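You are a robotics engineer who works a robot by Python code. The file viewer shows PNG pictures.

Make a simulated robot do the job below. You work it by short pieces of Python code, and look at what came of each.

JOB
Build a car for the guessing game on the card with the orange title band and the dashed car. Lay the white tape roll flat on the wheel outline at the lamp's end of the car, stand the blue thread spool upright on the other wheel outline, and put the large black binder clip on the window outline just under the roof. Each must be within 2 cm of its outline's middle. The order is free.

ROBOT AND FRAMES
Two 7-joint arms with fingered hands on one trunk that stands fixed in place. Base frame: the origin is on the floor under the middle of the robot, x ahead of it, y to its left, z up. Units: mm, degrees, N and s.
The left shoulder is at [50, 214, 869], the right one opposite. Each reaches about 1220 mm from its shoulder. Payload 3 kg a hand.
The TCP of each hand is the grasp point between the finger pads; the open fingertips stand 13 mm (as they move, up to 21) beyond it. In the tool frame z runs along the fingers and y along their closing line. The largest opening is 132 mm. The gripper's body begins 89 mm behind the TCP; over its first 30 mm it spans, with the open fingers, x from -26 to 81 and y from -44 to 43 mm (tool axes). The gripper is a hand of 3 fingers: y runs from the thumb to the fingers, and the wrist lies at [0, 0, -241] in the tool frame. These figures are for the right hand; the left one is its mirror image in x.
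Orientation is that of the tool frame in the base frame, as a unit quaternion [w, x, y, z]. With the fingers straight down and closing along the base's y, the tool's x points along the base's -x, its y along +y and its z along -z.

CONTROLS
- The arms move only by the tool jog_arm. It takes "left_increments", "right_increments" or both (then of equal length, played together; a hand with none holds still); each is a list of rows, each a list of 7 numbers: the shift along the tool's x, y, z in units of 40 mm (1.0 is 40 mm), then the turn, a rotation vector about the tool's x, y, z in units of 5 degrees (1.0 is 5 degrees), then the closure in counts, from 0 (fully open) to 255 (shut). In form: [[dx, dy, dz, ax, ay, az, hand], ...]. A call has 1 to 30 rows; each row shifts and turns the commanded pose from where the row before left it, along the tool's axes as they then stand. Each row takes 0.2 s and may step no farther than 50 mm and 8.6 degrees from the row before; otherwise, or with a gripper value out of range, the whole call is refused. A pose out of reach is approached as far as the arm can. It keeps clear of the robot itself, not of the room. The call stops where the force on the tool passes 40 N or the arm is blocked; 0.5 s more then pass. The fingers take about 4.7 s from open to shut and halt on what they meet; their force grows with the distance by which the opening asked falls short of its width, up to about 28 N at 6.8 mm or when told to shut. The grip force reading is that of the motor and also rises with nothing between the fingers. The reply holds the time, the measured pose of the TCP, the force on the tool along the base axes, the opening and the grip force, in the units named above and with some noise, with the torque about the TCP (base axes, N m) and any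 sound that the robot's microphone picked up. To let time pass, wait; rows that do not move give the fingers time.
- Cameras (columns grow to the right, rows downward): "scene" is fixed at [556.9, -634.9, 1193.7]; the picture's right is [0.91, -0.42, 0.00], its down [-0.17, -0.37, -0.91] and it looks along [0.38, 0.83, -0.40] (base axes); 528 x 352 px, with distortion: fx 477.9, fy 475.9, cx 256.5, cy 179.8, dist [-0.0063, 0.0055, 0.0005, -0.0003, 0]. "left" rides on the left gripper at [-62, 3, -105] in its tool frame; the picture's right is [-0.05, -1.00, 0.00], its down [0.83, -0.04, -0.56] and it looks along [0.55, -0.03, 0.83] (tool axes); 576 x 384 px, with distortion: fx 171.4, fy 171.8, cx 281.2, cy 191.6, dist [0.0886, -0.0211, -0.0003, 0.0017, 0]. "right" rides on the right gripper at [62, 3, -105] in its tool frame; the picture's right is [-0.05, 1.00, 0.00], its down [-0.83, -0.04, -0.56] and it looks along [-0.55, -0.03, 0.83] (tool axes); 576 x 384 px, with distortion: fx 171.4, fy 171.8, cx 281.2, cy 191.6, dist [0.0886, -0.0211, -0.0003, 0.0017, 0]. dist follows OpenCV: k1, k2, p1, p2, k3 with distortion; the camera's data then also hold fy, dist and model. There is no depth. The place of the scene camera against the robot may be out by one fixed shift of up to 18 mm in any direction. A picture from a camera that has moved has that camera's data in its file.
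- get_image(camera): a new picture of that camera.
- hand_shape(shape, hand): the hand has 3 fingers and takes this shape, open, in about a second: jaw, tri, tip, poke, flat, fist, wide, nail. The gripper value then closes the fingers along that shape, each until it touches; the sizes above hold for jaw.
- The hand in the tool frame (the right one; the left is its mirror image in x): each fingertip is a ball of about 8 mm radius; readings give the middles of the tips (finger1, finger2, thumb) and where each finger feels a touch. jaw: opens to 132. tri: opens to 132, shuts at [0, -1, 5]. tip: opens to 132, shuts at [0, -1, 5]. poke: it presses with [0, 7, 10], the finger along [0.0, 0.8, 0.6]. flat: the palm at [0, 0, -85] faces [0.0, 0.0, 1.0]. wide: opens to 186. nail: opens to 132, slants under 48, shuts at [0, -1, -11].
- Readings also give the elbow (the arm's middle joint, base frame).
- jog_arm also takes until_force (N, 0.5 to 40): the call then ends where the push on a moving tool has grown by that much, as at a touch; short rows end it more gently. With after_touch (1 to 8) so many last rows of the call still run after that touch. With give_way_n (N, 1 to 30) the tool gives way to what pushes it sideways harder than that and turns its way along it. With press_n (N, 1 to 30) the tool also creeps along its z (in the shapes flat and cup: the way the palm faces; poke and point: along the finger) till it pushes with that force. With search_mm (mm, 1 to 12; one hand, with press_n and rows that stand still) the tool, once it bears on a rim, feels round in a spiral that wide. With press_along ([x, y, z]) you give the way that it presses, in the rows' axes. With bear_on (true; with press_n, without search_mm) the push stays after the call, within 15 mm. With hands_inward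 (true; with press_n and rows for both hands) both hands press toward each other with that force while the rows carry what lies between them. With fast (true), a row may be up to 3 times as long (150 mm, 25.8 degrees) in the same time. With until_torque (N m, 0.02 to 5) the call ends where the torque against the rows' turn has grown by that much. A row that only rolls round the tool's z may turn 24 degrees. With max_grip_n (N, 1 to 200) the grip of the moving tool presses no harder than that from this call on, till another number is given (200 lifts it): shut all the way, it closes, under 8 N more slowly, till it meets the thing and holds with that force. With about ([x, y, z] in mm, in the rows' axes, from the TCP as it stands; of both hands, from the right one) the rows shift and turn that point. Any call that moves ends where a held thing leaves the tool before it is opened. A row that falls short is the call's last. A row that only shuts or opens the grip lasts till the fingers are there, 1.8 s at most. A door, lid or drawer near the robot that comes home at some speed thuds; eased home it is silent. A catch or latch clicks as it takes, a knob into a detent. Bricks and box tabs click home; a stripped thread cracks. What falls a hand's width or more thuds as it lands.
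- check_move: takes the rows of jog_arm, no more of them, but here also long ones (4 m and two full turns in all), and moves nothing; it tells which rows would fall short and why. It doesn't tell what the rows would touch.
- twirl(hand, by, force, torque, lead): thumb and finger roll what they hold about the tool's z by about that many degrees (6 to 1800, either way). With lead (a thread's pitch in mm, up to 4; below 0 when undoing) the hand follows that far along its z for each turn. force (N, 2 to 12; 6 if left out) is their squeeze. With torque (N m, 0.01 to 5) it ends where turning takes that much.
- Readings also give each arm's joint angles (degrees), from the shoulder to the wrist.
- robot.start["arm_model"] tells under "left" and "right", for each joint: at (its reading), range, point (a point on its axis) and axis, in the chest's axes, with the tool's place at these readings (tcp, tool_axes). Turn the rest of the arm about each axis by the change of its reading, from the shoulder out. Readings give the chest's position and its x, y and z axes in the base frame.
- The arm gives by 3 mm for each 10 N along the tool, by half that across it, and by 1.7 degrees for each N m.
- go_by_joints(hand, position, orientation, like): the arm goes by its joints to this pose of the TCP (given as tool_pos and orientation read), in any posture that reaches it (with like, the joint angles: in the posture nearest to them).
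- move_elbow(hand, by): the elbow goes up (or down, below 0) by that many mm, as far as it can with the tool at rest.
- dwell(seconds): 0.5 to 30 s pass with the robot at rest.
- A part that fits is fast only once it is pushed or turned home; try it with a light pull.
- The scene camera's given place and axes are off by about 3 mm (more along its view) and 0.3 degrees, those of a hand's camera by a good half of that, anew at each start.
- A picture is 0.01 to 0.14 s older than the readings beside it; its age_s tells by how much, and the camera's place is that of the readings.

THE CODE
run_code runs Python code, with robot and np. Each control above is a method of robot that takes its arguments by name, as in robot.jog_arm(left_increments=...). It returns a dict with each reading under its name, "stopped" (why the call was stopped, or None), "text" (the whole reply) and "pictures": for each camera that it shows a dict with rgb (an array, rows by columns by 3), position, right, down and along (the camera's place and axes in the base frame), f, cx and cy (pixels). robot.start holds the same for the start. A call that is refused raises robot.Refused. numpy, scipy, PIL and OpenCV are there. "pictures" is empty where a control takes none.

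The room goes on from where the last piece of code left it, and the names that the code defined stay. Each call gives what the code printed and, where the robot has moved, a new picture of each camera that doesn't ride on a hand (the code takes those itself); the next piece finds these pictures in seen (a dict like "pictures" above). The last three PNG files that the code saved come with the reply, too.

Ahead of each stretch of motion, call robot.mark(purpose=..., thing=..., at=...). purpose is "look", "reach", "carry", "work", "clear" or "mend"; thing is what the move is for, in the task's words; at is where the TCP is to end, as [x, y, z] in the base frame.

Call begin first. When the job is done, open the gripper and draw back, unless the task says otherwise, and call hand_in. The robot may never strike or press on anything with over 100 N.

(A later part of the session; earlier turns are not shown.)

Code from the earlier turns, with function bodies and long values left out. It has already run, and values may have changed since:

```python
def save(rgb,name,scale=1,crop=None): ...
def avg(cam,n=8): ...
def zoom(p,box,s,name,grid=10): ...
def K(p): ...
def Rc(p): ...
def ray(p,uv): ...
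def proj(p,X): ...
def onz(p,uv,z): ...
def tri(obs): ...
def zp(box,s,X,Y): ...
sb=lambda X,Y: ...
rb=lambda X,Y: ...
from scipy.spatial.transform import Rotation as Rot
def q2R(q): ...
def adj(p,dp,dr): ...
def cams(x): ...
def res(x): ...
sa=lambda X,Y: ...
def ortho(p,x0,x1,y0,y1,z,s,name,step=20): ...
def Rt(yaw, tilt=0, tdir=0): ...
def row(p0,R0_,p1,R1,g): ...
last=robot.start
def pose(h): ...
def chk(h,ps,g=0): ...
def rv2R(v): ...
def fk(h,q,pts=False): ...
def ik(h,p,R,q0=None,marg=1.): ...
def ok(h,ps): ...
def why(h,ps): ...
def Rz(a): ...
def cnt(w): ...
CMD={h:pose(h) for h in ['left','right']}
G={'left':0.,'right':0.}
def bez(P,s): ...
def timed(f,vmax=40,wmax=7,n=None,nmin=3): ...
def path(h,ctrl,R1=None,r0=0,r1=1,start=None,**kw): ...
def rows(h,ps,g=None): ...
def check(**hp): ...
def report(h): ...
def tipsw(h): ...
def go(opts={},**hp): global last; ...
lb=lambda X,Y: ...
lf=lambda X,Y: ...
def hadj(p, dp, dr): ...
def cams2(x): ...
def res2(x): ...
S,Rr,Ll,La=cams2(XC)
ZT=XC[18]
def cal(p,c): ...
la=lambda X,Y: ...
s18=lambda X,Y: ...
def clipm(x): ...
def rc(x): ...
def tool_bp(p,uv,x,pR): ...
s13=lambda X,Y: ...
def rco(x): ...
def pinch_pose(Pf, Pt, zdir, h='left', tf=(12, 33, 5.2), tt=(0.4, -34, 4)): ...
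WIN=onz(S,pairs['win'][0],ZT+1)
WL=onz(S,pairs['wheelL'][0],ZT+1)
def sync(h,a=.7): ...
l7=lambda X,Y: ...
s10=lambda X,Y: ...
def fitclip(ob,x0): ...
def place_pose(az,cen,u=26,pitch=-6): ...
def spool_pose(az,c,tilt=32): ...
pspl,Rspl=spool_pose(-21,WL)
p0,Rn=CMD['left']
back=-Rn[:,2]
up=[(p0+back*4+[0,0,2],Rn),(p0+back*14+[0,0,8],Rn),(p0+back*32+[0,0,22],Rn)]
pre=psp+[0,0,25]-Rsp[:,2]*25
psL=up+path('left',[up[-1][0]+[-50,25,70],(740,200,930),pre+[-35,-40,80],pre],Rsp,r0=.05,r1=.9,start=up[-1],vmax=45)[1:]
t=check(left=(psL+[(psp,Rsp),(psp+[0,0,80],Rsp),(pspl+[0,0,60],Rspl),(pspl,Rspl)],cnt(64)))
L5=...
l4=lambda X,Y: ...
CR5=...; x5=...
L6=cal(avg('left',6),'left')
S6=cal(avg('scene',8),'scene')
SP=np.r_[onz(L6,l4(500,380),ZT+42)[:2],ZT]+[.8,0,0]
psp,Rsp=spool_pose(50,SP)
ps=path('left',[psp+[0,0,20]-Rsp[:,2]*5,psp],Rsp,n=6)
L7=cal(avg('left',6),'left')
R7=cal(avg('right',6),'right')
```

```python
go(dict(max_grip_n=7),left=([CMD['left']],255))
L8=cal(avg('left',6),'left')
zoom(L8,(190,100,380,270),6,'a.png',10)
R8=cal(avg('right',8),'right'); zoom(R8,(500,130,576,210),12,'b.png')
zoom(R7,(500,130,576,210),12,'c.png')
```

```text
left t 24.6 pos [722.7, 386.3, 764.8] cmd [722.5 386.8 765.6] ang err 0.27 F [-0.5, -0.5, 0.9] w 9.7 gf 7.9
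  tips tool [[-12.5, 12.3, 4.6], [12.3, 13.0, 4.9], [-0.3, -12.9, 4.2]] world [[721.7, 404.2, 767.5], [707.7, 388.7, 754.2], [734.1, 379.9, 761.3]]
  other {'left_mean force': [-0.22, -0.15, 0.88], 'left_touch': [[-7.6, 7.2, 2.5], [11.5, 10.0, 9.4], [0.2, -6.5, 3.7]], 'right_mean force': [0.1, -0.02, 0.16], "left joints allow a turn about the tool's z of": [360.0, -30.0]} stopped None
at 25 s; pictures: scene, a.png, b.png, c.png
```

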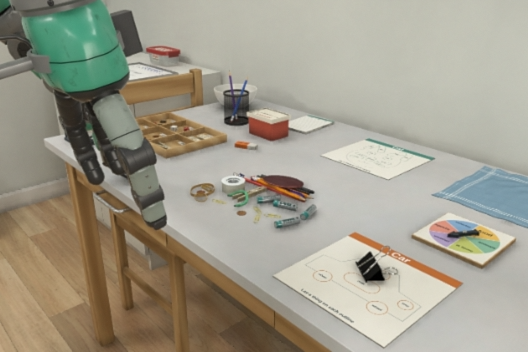

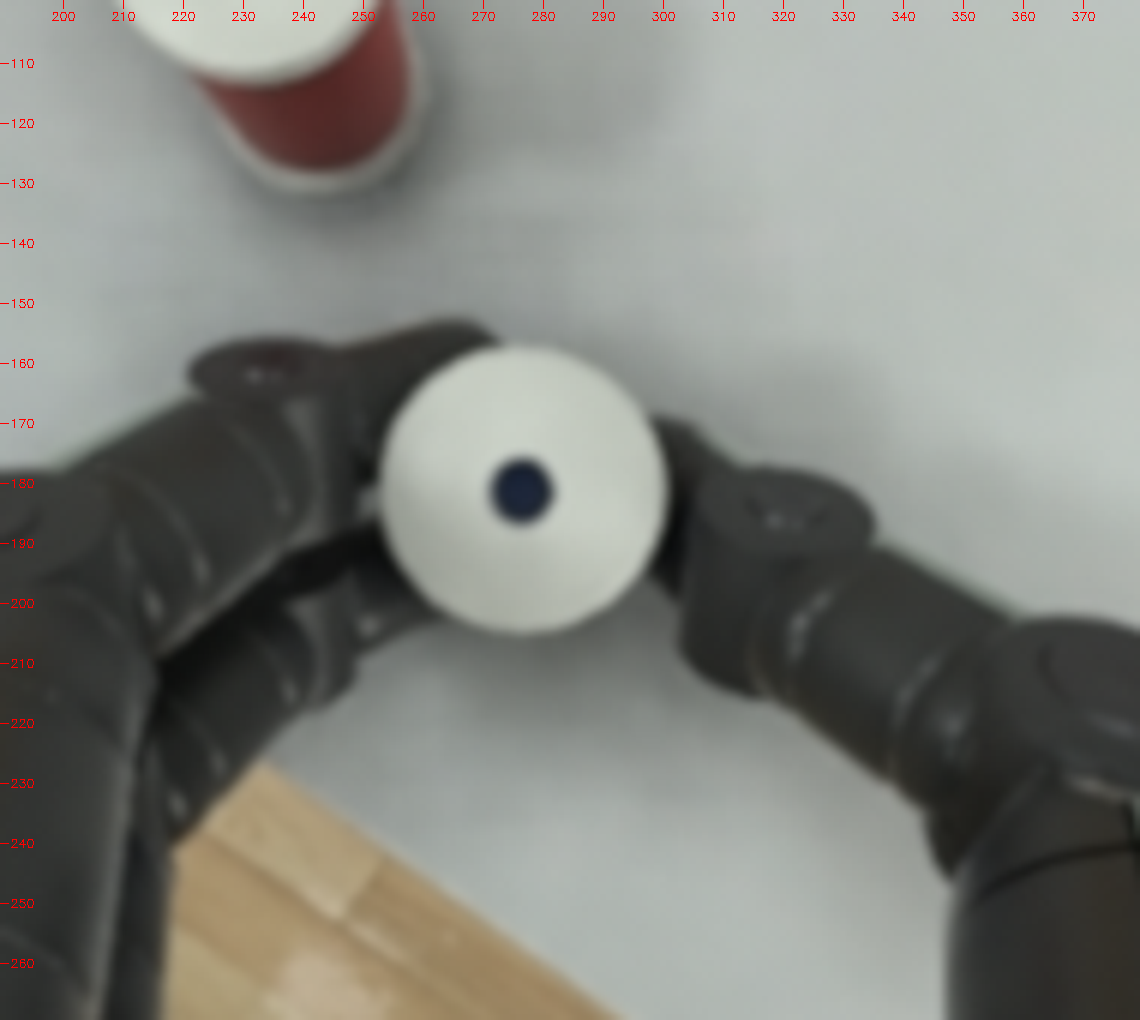

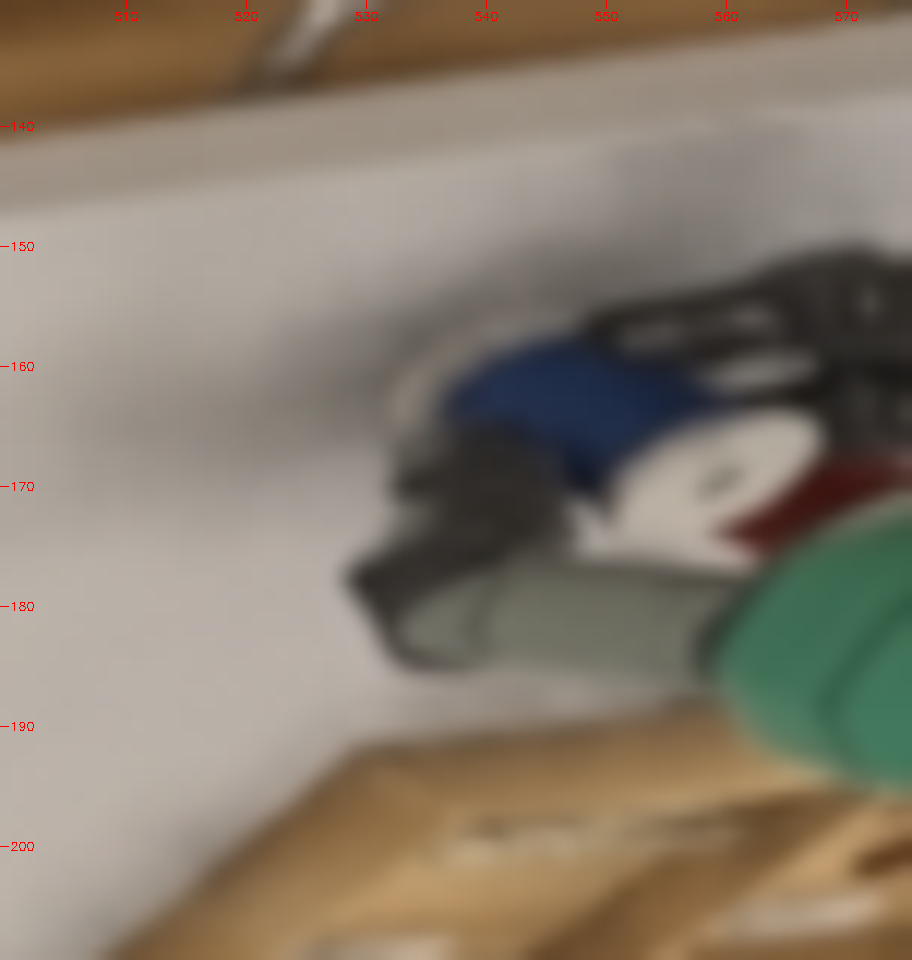

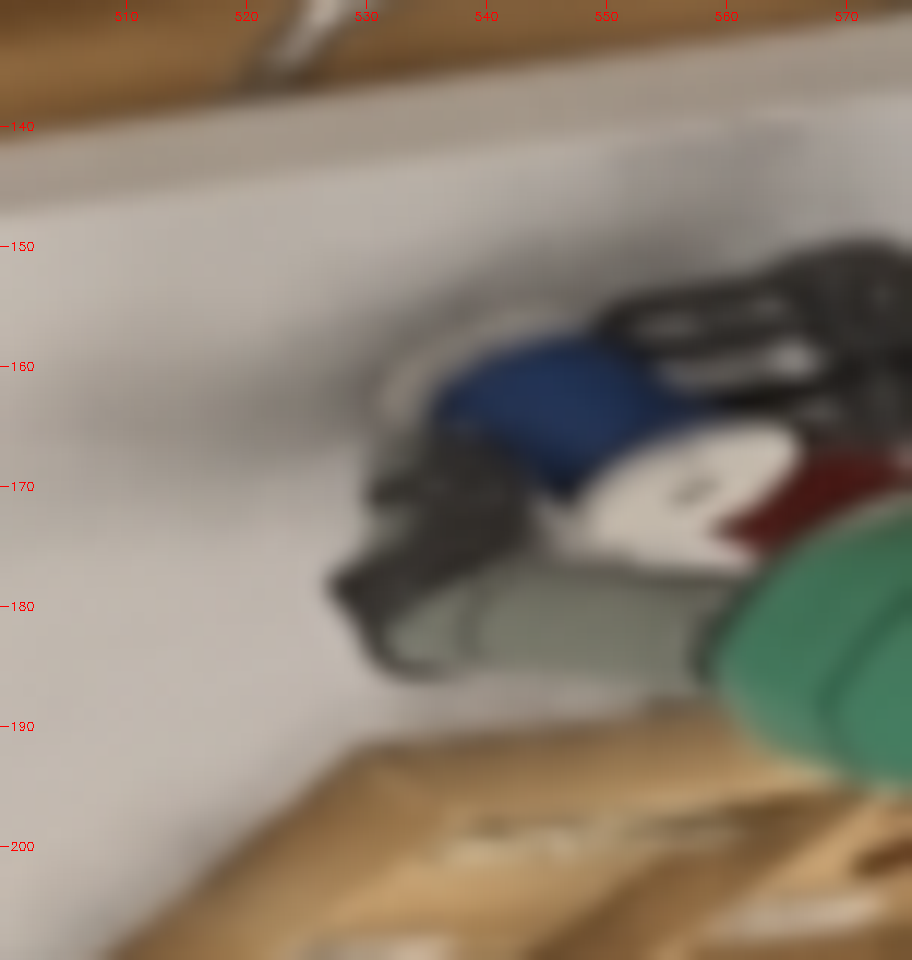

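```python
sync('left',.8)
WL=onz(S,sb(346,336),ZT+1); WLAMP=onz(S,sb(672,527),ZT+1); print(WL,WLAMP)
p0,Rn=CMD['left']
spb=SP+Rz(50)@[-.7,1.5,0]; off=Rz(-50)@(p0-spb)
pspl=WL+Rz(-21)@off; Rspl=Rz(-71)@Rn
lift=[(p0+[0,0,5],Rn),(p0+[-1,-1,17],Rn)]
psL=lift+path('left',[p0+[-8,-15,110],(800,130,850),pspl+[-20,25,95],pspl+[0,0,18]],Rspl,r0=.1,r1=.85,start=lift[-1],vmax=42)
t=check(left=(psL+[(pspl-[0,0,4],Rspl)],255));print(len(psL),t)
if 'every row' in t:
    robot.mark(purpose='carry',thing='blue thread spool',at=pspl.round().tolist())
    go(left=(psL,255))
L9=cal(avg('left',6),'left'); S9=cal(avg('scene',8),'scene'); R9=cal(avg('right',8),'right')
zoom(L9,(190,100,380,270),6,'a.png',10); zoom(S9,(280,215,370,295),12,'b.png'); zoom(R9,(285,170,345,230),16,'c.png',5)
```

```text
[ 915.5 -121.1  742.2] [ 945.  -220.3  742.2]
19 every row is in reach
left fingertips at the last pose, as now bent (base frame): [[932.0, -116.0, 763.0], [913.0, -107.0, 750.0], [913.0, -135.0, 757.0]]
left t 28.9 pos [915.5, -122.9, 782.3] cmd [ 914.9 -122.4  784. ] ang err 0.29 F [0.0, 0.2, -0.2] w 9.7 gf 7.6
  tips tool [[-12.5, 12.3, 4.6], [12.3, 13.0, 4.9], [-0.3, -12.9, 4.2]] world [[932.1, -116.1, 785.1], [912.9, -107.9, 771.7], [913.2, -135.8, 778.8]]
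  other {'left_touch': [[-7.8, 6.2, 3.2], [7.7, 7.8, 7.1], [0.6, -6.2, 3.5]], "left joints allow a turn about the tool's z of": [270.0, -90.0]} stopped None
at 29 s; pictures: scene, a.png, b.png, c.png
```

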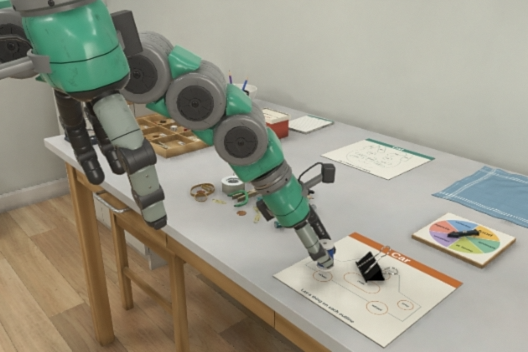

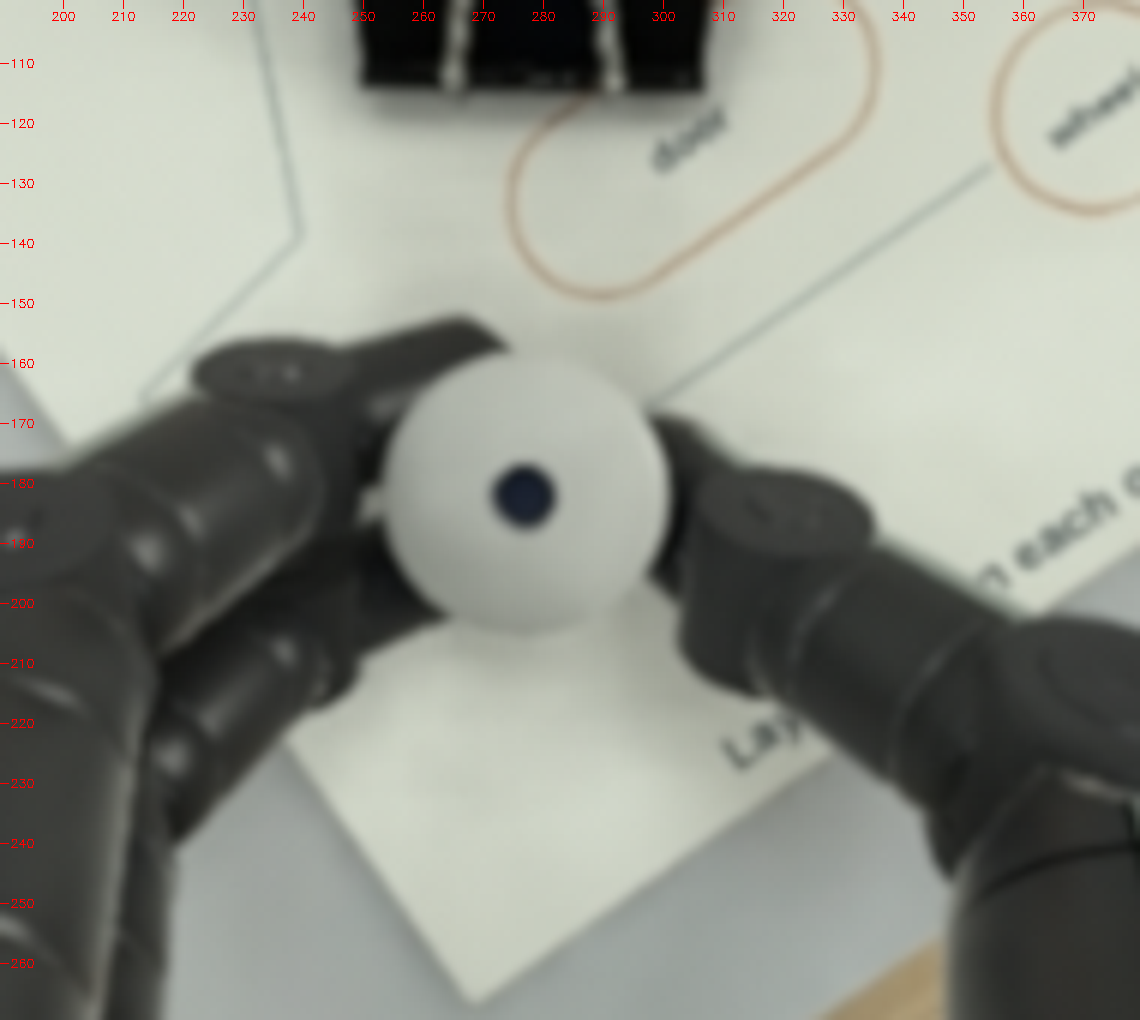

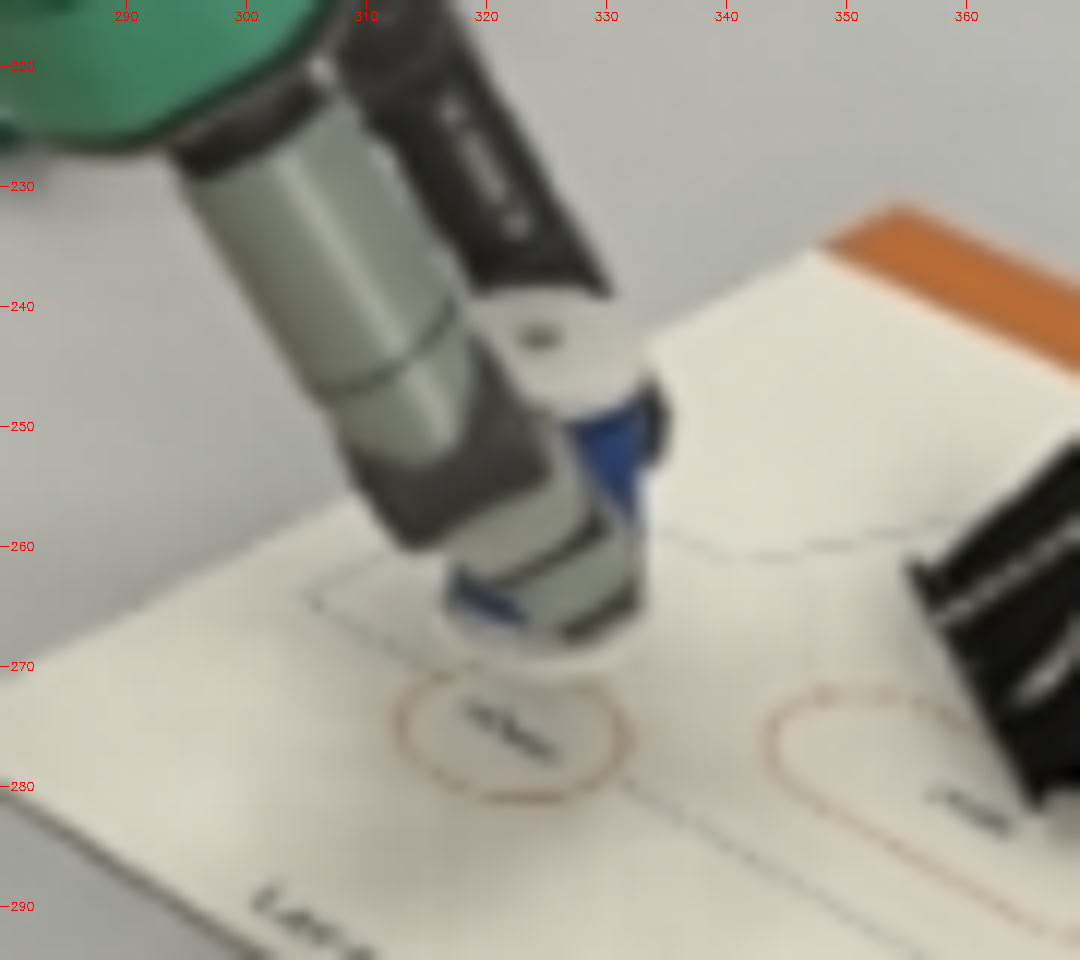

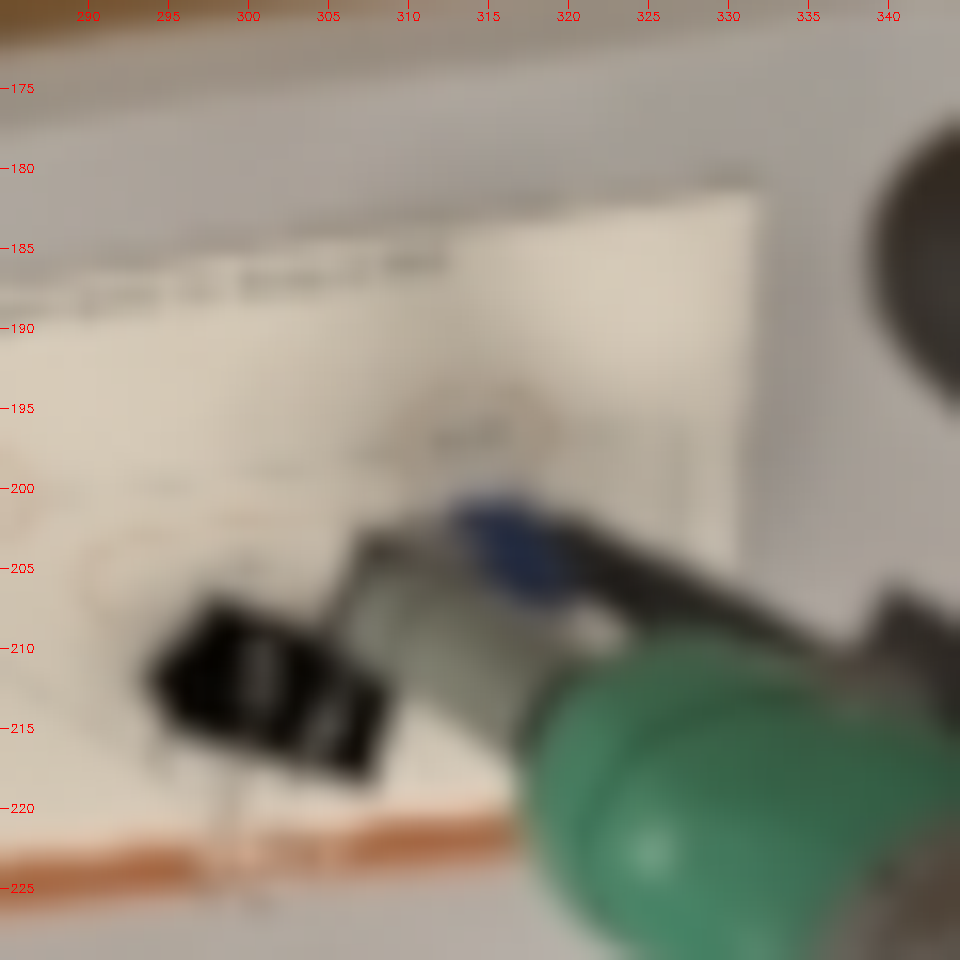

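```python
sync('left',.8)
p0,Rn=CMD['left']; tgt=pspl+[-1.2,.5,-.8]
ps=[(p0+(tgt-p0)*s,Rspl) for s in (.3,.58,.78,.92,1)]
go(dict(until_force=3),left=(ps,255))
S10=cal(avg('scene',8),'scene'); zoom(S10,(280,215,370,295),12,'b.png')
L10=cal(avg('left',4),'left'); zoom(L10,(190,100,380,270),6,'a.png',10)
```

```text
left t 30.2 pos [914.0, -121.7, 765.3] cmd [ 913.7 -121.9  765.2] ang err 0.23 F [-0.2, -0.3, 2.2] w 9.7 gf 7.2
  tips tool [[-12.5, 12.3, 4.6], [12.3, 13.0, 4.9], [-0.3, -12.9, 4.2]] world [[930.6, -114.9, 768.0], [911.3, -106.8, 754.6], [911.7, -134.6, 761.9]]
  other {'left_touch': [[-7.6, 7.1, 2.4], [10.9, 8.6, 8.4], [-0.1, -4.7, 3.9]], "left joints allow a turn about the tool's z of": [270.0, -90.0]} stopped None
at 30 s; pictures: scene, b.png, a.png
```

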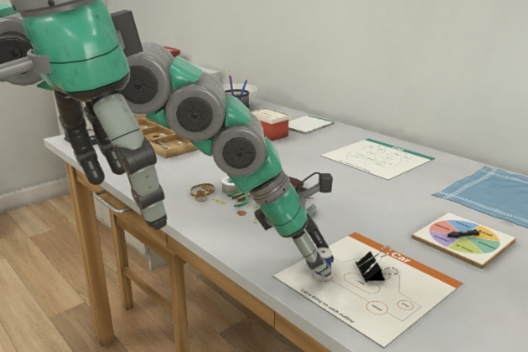

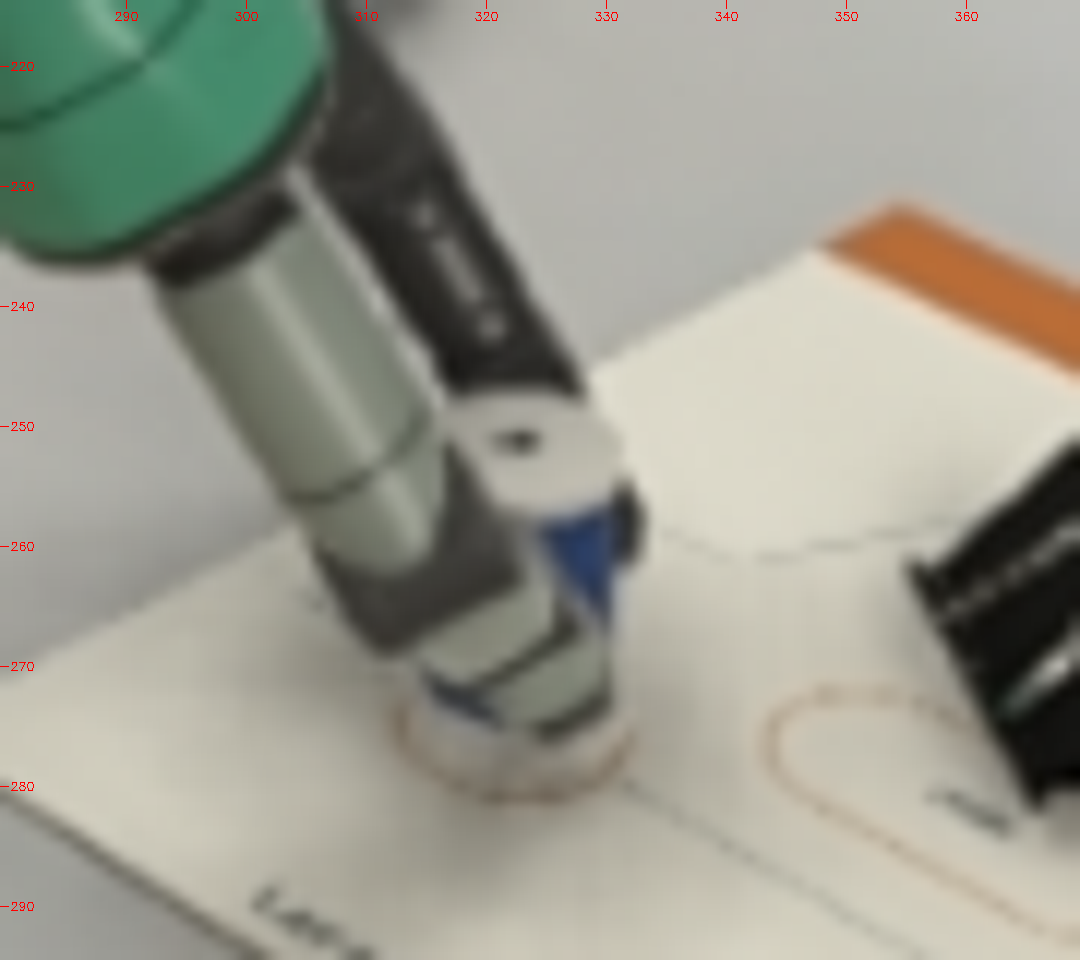

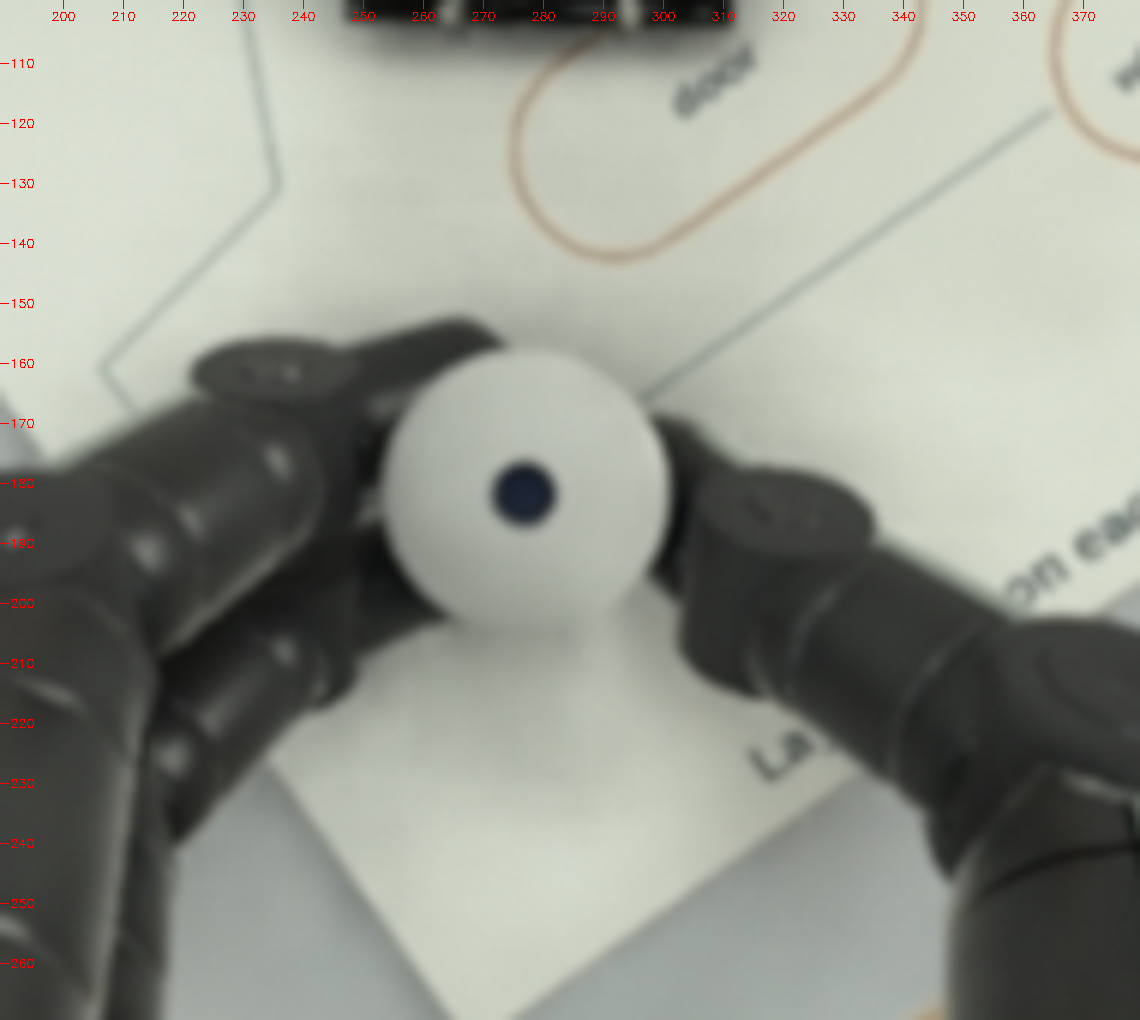

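```python
robot.mark(purpose='clear',thing='blue thread spool',at=[620,430,960])
go(left=([CMD['left']],cnt(48)))
L11=cal(avg('left',4),'left'); zoom(L11,(190,100,380,270),6,'a.png',10)
TP=np.array([909.2,235.1,ZT])
print('tape dia',np.linalg.norm(onz(La,lb(406,785),ZT+24)-onz(La,lb(763,795),ZT+24)))
def poly(pts,hs,n=12):
    P=np.array([onz(La,lb(*p),ZT+h) for p,h in zip(pts,np.broadcast_to(hs,len(pts)))])+[.7,.5,0]
    return np.vstack([np.linspace(P[i],P[i+1],n) for i in range(len(P)-1)])
OB={'peg':np.vstack([poly([(670,1085),(780,915),(890,755),(985,620),(1040,660),(960,840),(885,975),(785,1175)],9),poly([(830,930),(1010,650)],9)]),
'green':poly([(575,998),(640,975),(700,955),(760,948),(820,965),(880,1020),(915,1100)],[5,9,13,16,17,17,14]),
'band':poly([(100,810),(170,725),(235,695),(300,720),(345,790),(360,880),(345,970)],5),
'clips':poly([(548,535),(637,537),(630,400),(560,380),(490,460),(548,535)],[5,5,15,15,15,5])}
def segd(P,a,b):
    t=np.clip((P-a)@(b-a)/((b-a)@(b-a)),0,1); return np.linalg.norm(P-a-t[:,None]*(b-a),axis=1).min()
def tape_pose(az,tilt,inc,hth,c=TP,side=0):
    R=Rz(az)@Rot.from_euler('x',-inc,degrees=True).as_matrix()@Rt(0,tilt,0)
    th=np.array(c)+Rz(az)@[0,-32+side,hth]
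    return th-R@[0,-31.5,4.2],R
def clear(p,R,w):
    y=w/2+8; out={}
    for n,t in [('lo',(12,y,5)),('up',(-12,y,5)),('th',(0,-y-1,4.2))]:
        a=p+R@t; b=p+R@(np.array(t)+[0,0,-50]); out[n]=(round(a[2]-ZT,1),{k:round(segd(P,a,b)-8,1) for k,P in OB.items() if segd(P,a,b)<16})
    return out
for az in (24,28,32,36,40):
    p,R=tape_pose(az,35,2,19); print(az,clear(p,R,60),why('right',[(p+[-30,-20,100],R),(p,R)]))
```

```text
left t 31.7 pos [914.2, -121.1, 765.7] cmd [ 913.7 -121.9  765.2] ang err 0.3 F [-0.2, -0.2, -0.5] w 47.3 gf 0.0
  tips tool [[-11.8, 32.3, 4.8], [11.7, 32.6, 5.0], [0.2, -33.6, 3.6]] world [[937.4, -95.4, 767.8], [919.0, -88.1, 755.2], [903.8, -153.1, 762.6]]
  other {'left_mean force': [0.01, 0.08, 0.99], 'right_mean force': [-0.09, 0.15, -0.07], "left joints allow a turn about the tool's z of": [270.0, -90.0]} stopped None
tape dia 52.1626561235235
24 {'lo': (np.float64(9.0), {'band': np.float64(2.0)}), 'up': (np.float64(22.8), {}), 'th': (np.float64(19.3), {'peg': np.float64(2.6), 'green': np.float64(-1.2)})} row 1, 2 (row 1: the arm would meet the other arm; short by 423.0 mm and 20.0 degrees; another posture of the 
28 {'lo': (np.float64(9.0), {'band': np.float64(0.3)}), 'up': (np.float64(22.8), {}), 'th': (np.float64(19.3), {'peg': np.float64(2.7), 'green': np.float64(1.0)})} row 1, 2 (row 1: the arm would meet the other arm; short by 421.0 mm and 22.0 degrees; no clear posture reache
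32 {'lo': (np.float64(9.0), {'band': np.float64(-1.2)}), 'up': (np.float64(22.8), {}), 'th': (np.float64(19.3), {'peg': np.float64(2.7), 'green': np.float64(3.3)})} row 1, 2 (row 1: the arm would meet the other arm; short by 420.0 mm and 23.0 degrees; no clear posture reache
36 {'lo': (np.float64(9.0), {'band': np.float64(-2.5)}), 'up': (np.float64(22.8), {}), 'th': (np.float64(19.3), {'peg': np.float64(2.5), 'green': np.float64(5.5)})} row 1, 2 (row 1: the arm would meet the other arm; short by 420.0 mm and 25.0 degrees; another posture of the 
40 {'lo': (np.float64(9.0), {'band': np.float64(-3.2)}), 'up': (np.float64(22.8), {}), 'th': (np.float64(19.3), {'peg': np.float64(2.3), 'green': np.float64(7.8)})} row 1, 2 (row 1: the arm would meet the other arm; short by 418.0 mm and 27.0 degrees; no clear posture reache
at 32 s; pictures: scene, a.png
```

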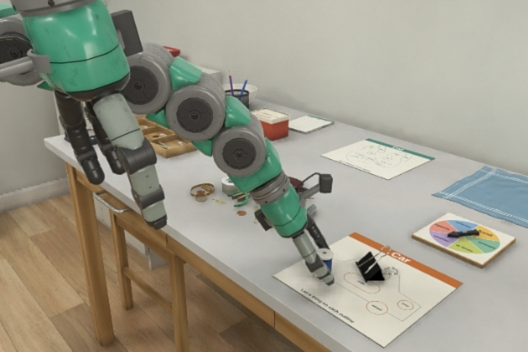

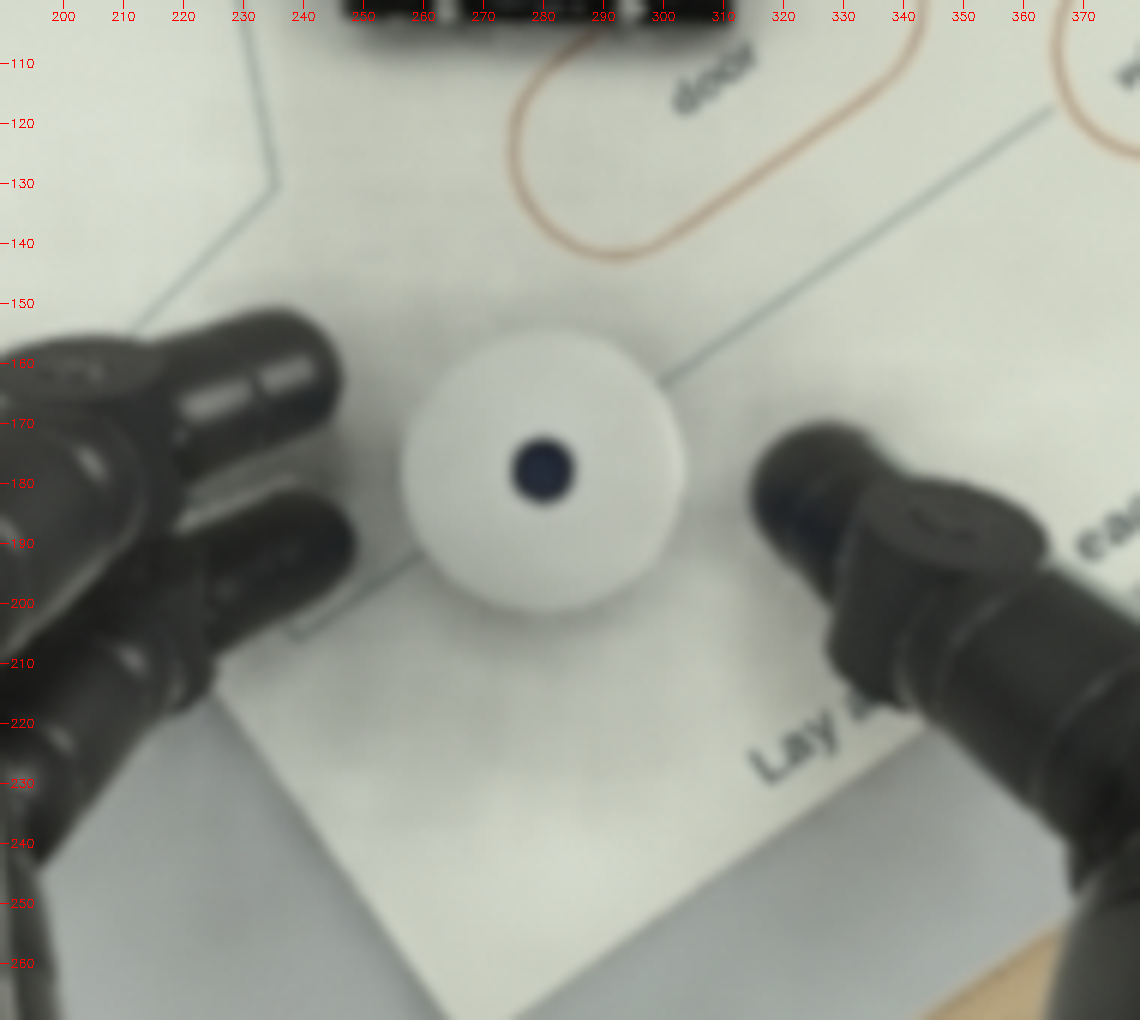

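```python
sync('left',.5); sync('right',.7)
def tape_pose(az,tilt,inc,hth,c=TP,side=0,fwd=2.5):
    R=Rz(az)@Rot.from_euler('x',-inc,degrees=True).as_matrix()@Rt(0,tilt,0)
    th=np.array(c)+Rz(az)@[fwd,-32+side,hth]
    return th-R@[0,-31.5,4.2],R
p0,Rn=CMD['left']; back=-Rn[:,2]
up=[(p0+back*4+[0,0,2],Rn),(p0+back*14+[0,0,7],Rn),(p0+back*30+[0,0,18],Rn),(p0+back*52+[0,0,33],Rn)]
psL=up+path('left',[up[-1][0]+[-35,25,70],(720,200,980),(610,420,970)],Rt(5),r0=.05,r1=.9,start=up[-1],vmax=48)[2:]
psL=up+[( (up[-1][0]+psL[4][0])/2,Rn)]+psL[4:] if np.linalg.norm(psL[4][0]-up[-1][0])>49 else psL
for tilt in (31,33,35,37):
    ptp,Rtp=tape_pose(30,tilt,2,19)
    pre=ptp+[0,0,20]-Rtp[:,2]*15
    psR=[CMD['right']]*8+path('right',[(720,-80,990),pre+[-50,-50,90],pre],Rtp,r1=.8,vmax=45)
    pl=psL+[psL[-1]]*(len(psR)-len(psL))
    print(tilt,len(psL),len(psR),clear(ptp,Rtp,60),check(left=(pl+pl[-1:],cnt(48)),right=(psR+[(ptp,Rtp)],cnt(64))).split('\n')[0])
print(np.array([np.r_[np.linalg.norm(r[:3])*40,np.linalg.norm(r[3:6])*5] for r in rows('left',psL)]).T)
print([round(float(np.linalg.norm((a[0]-200*a[1][:,2])-b[0]))) for a,b in zip(pl,psR)])
```

```text
31 19 25 {'lo': (np.float64(9.7), {'band': np.float64(1.3)}), 'up': (np.float64(22.1), {}), 'th': (np.float64(19.3), {'peg': np.float64(2.6), 'green': np.float64(4.6)})} right hand would fall short: row 26 (row 26: the arm can't take that pose from this posture; short by 35.0 mm and 0.0 degrees; no clear posture reaches the last pose from here; it does with the tool turned by [-5.0, -28.0, -10.0] degrees about the base axes)
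33 19 25 {'lo': (np.float64(9.4), {'band': np.float64(1.3)}), 'up': (np.float64(22.4), {}), 'th': (np.float64(19.3), {'peg': np.float64(2.6), 'green': np.float64(4.4)})} every row is in reach
35 19 25 {'lo': (np.float64(9.0), {'band': np.float64(1.3)}), 'up': (np.float64(22.8), {}), 'th': (np.float64(19.3), {'peg': np.float64(2.6), 'green': np.float64(4.2)})} every row is in reach
37 19 25 {'lo': (np.float64(8.7), {'band': np.float64(1.3)}), 'up': (np.float64(23.2), {}), 'th': (np.float64(19.3), {'peg': np.float64(2.6), 'green': np.float64(4.0)})} every row is in reach
[[ 5.8 14.5 26.  35.6 43.7 43.7 44.8 44.8 44.8 44.8 44.8 44.8 44.8 44.8
  44.8 44.8 44.8 29.9 14.9]
 [ 0.   0.   0.   0.   0.   9.3  4.   3.6  3.3  3.1  2.9  2.9  2.8  2.8
   2.8  2.8  0.9  0.   0. ]]
[288, 282, 274, 266, 277, 295, 321, 350, 368, 377, 378, 382, 391, 402, 417, 434, 455, 467, 471, 467, 468, 475, 489, 503, 512]
at 32 s; pictures: scene
```

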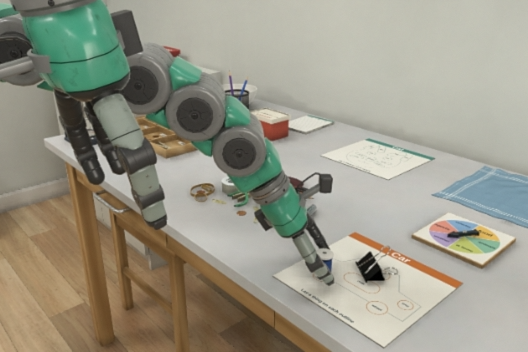

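```python
ptp,Rtp=tape_pose(30,35,1.5,19)
pre=ptp+[0,0,20]-Rtp[:,2]*12
psL=path('left',[p0+back*90+[0,0,55],(800,-65,960),(690,220,985),(610,420,970)],Rt(5),r0=.2,r1=.95,vmax=46,n=20)
psL=[(p0+back*4+[0,0,2],Rn)]+psL
print([ (Rn.T@(p-p0)).round(1).tolist() for p,R in psL[:5]])
psR=[CMD['right']]*8+path('right',[(720,-80,990),pre+[-50,-50,90],pre],Rtp,r1=.8,vmax=45)
pl=psL+[psL[-1]]*(len(psR)-len(psL))
t=check(left=(pl+pl[-1:],cnt(48)),right=(psR+[(ptp,Rtp)],cnt(64))); print(t)
if 'every row' in t:
    robot.mark(purpose='reach',thing='white tape roll',at=ptp.round().tolist())
    go(left=(pl,np.r_[np.linspace(cnt(52),0,16),np.zeros(len(pl)-16)]),right=(psR,[G['right']]*8+[cnt(64)]*(len(psR)-8)))
R12=cal(avg('right',8),'right'); S12=cal(avg('scene',8),'scene')
print(proj(R12,[TP+[0,0,24],TP+Rz(30)@[0,26,24],TP+Rz(30)@[0,-26,24],TP+Rz(30)@[-26,0,24],TP+Rz(30)@[26,0,24],TP+Rz(30)@[-26,0,0]]),proj(R12,tipsw('right')))
print(R12['position'],pose('right')[0]+pose('right')[1]@[62,3,-105])
zoom(R12,(200,100,370,230),7,'a.png',10); zoom(S12,(170,120,300,220),9,'b.png'); zoom(S12,(265,210,475,352),6,'c.png')
```

```text
[[-1.1, 0.0, -5.7], [-2.6, 0.1, -12.9], [-6.4, 0.7, -39.0], [-8.2, 4.3, -78.4], [-4.2, 12.6, -116.8]]
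every row is in reach
left fingertips at the last pose, as now bent (base frame): [[619.0, 453.0, 965.0], [595.0, 451.0, 965.0], [613.0, 387.0, 966.0]]
right fingertips at the last pose, as now bent (base frame): [[877.0, 277.0, 751.0], [893.0, 288.0, 764.0], [938.0, 190.0, 761.0]]
left t 37.2 pos [612.0, 419.8, 970.9] cmd [610. 420. 970.] ang err 0.04 F [0.3, -0.3, 1.0] w 131.9 gf 0.0
  tips tool [[-11.9, 74.4, 5.4], [12.6, 74.1, 5.2], [0.1, -75.3, 4.2]] world [[617.3, 495.0, 965.5], [592.9, 492.5, 965.7], [618.5, 344.8, 966.7]]
  other {"left joints allow a turn about the tool's z of": [250.0, -100.0], "right joints allow a turn about the tool's z of": [270.0, -80.0]} stopped None
right t 37.2 pos [901.0, 232.1, 791.4] cmd [903.4 231.6 792.6] ang err 0.36 F [0.1, 0.3, 0.0] w 63.4 gf 0.1
  tips tool [[12.3, 40.7, 4.5], [-12.5, 39.9, 4.8], [0.0, -41.2, 3.7]] world [[874.2, 263.3, 779.7], [892.2, 273.2, 793.6], [923.5, 197.5, 789.4]]
  other {"left joints allow a turn about the tool's z of": [250.0, -100.0], "right joints allow a turn about the tool's z of": [270.0, -80.0]} stopped None
[[277.1 155.8]
 [309.5 154.8]
 [245.1 156.5]
 [274.8 133.7]
 [278.7 171.1]
 [275.  105.6]] [[337.5 158.7]
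 [331.8 189.3]
 [221.9 180.6]]
[802.7 181.9 843. ] [803.1 180.2 842.4]
at 37 s; pictures: scene, a.png, b.png, c.png
```

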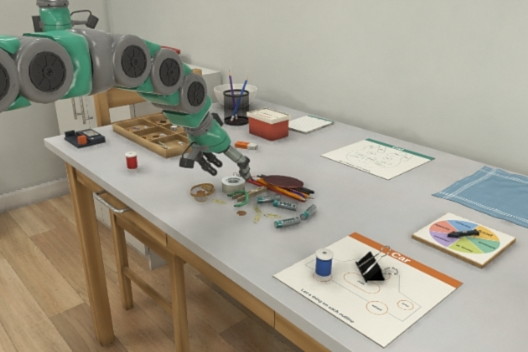

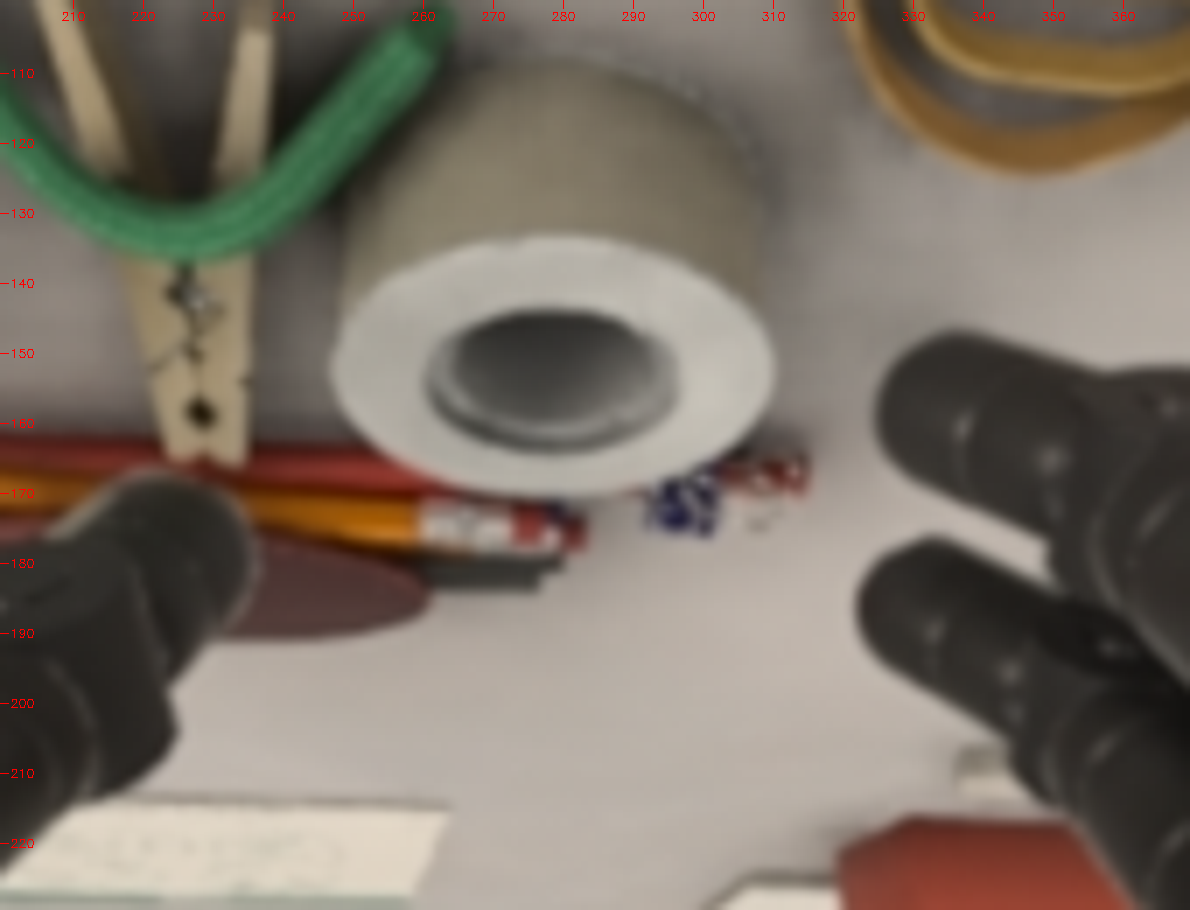

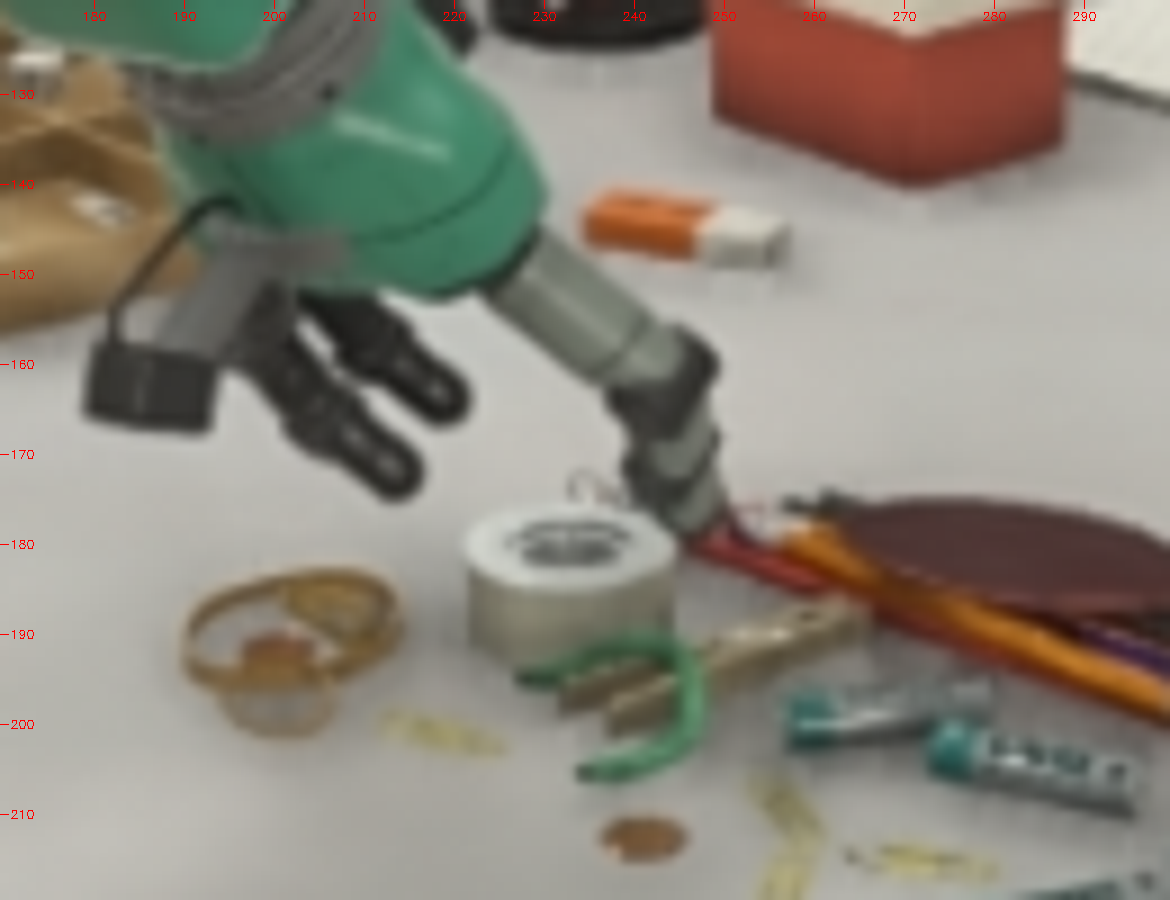

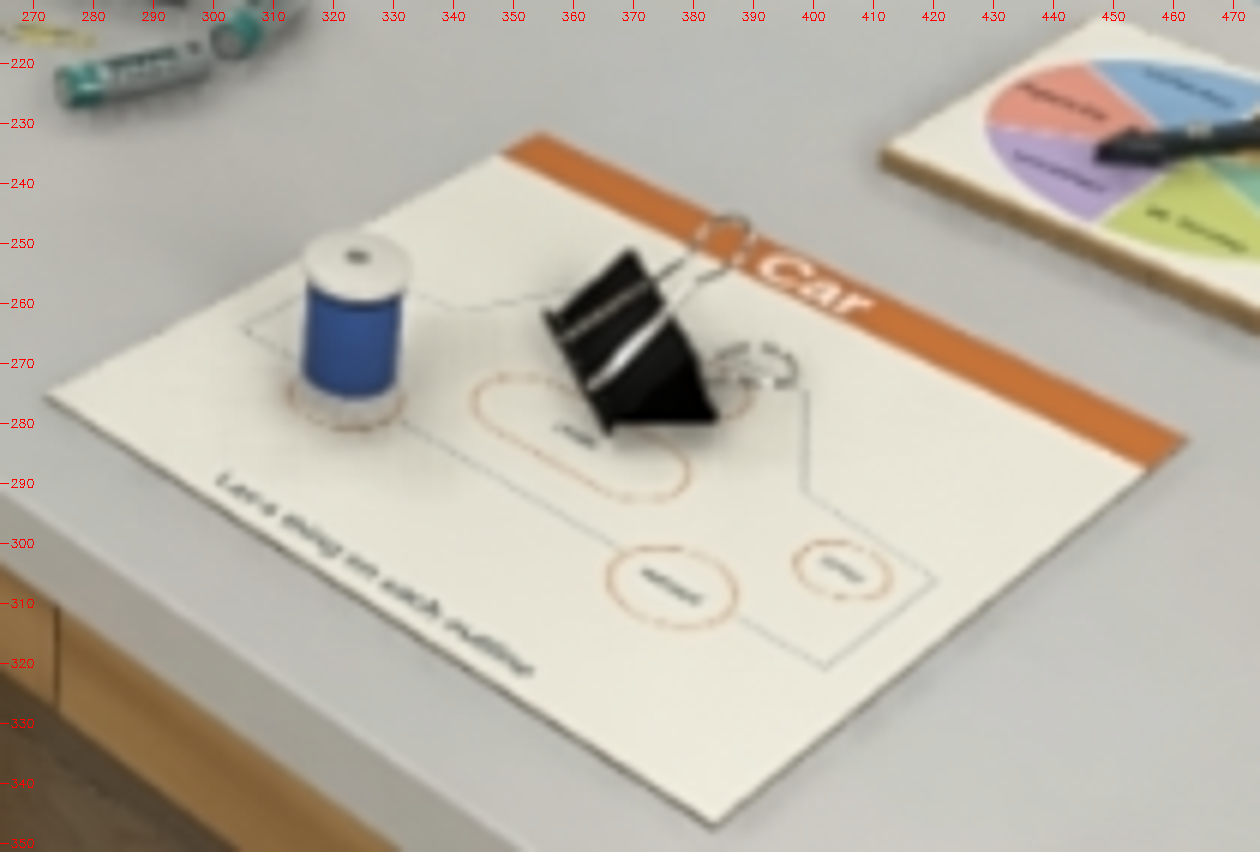

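```python
sync('right',1.)
CMD['right']=(CMD['right'][0]+[-.1,.7,.3],CMD['right'][1])
ptp,Rtp=tape_pose(30,35,1.5,19.3,side=.5)
ps=path('right',[ptp+[0,0,17],ptp],Rtp,n=6)
go(dict(until_force=3),right=(ps,cnt(64)))
R13=cal(avg('right',6),'right'); zoom(R13,(190,110,380,250),6,'a.png',10)
print(clear(*pose('right'),63))
if not last['stopped']:
    go(dict(max_grip_n=7),right=([CMD['right']],cnt(32)))
R14=cal(avg('right',6),'right'); S14=cal(avg('scene',8),'scene')
zoom(R14,(190,110,380,250),6,'b.png',10); zoom(S14,(170,120,300,220),9,'c.png')
```

```text
right t 39.0 pos [911.1, 234.7, 763.3] cmd [909.2 235.2 763.1] ang err 0.15 F [0.3, -0.3, -0.5] w 63.4 gf 0.0
  tips tool [[12.3, 40.7, 4.5], [-12.5, 39.9, 4.8], [0.0, -41.2, 3.7]] world [[884.4, 265.9, 751.6], [902.3, 275.8, 765.6], [933.6, 200.1, 761.3]]
  other {"right joints allow a turn about the tool's z of": [270.0, -80.0]} stopped None
{'lo': (np.float64(10.2), {'band': np.float64(2.5)}), 'up': (np.float64(23.9), {}), 'th': (np.float64(19.7), {'peg': np.float64(3.0), 'green': np.float64(5.9)})}
right t 40.1 pos [911.1, 234.7, 763.3] cmd [909.2 235.2 763.1] ang err 0.15 F [0.7, -0.1, -0.3] w 45.2 gf 7.4
  tips tool [[12.1, 31.5, 5.5], [-12.0, 30.1, 5.0], [0.0, -32.0, 4.1]] world [[889.6, 258.3, 751.1], [907.0, 267.2, 765.4], [929.2, 208.1, 760.7]]
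  other {'left_mean force': [0.08, 0.27, -0.1], 'right_mean force': [-0.19, 0.04, 0.03], 'right_touch': [[11.8, 25.7, 6.0], [-9.5, 24.4, 4.3], [1.4, -24.5, 3.0]], "right joints allow a turn about the tool's z of": [270.0, -80.0]} stopped None
at 40 s; pictures: scene, a.png, b.png, c.png
```

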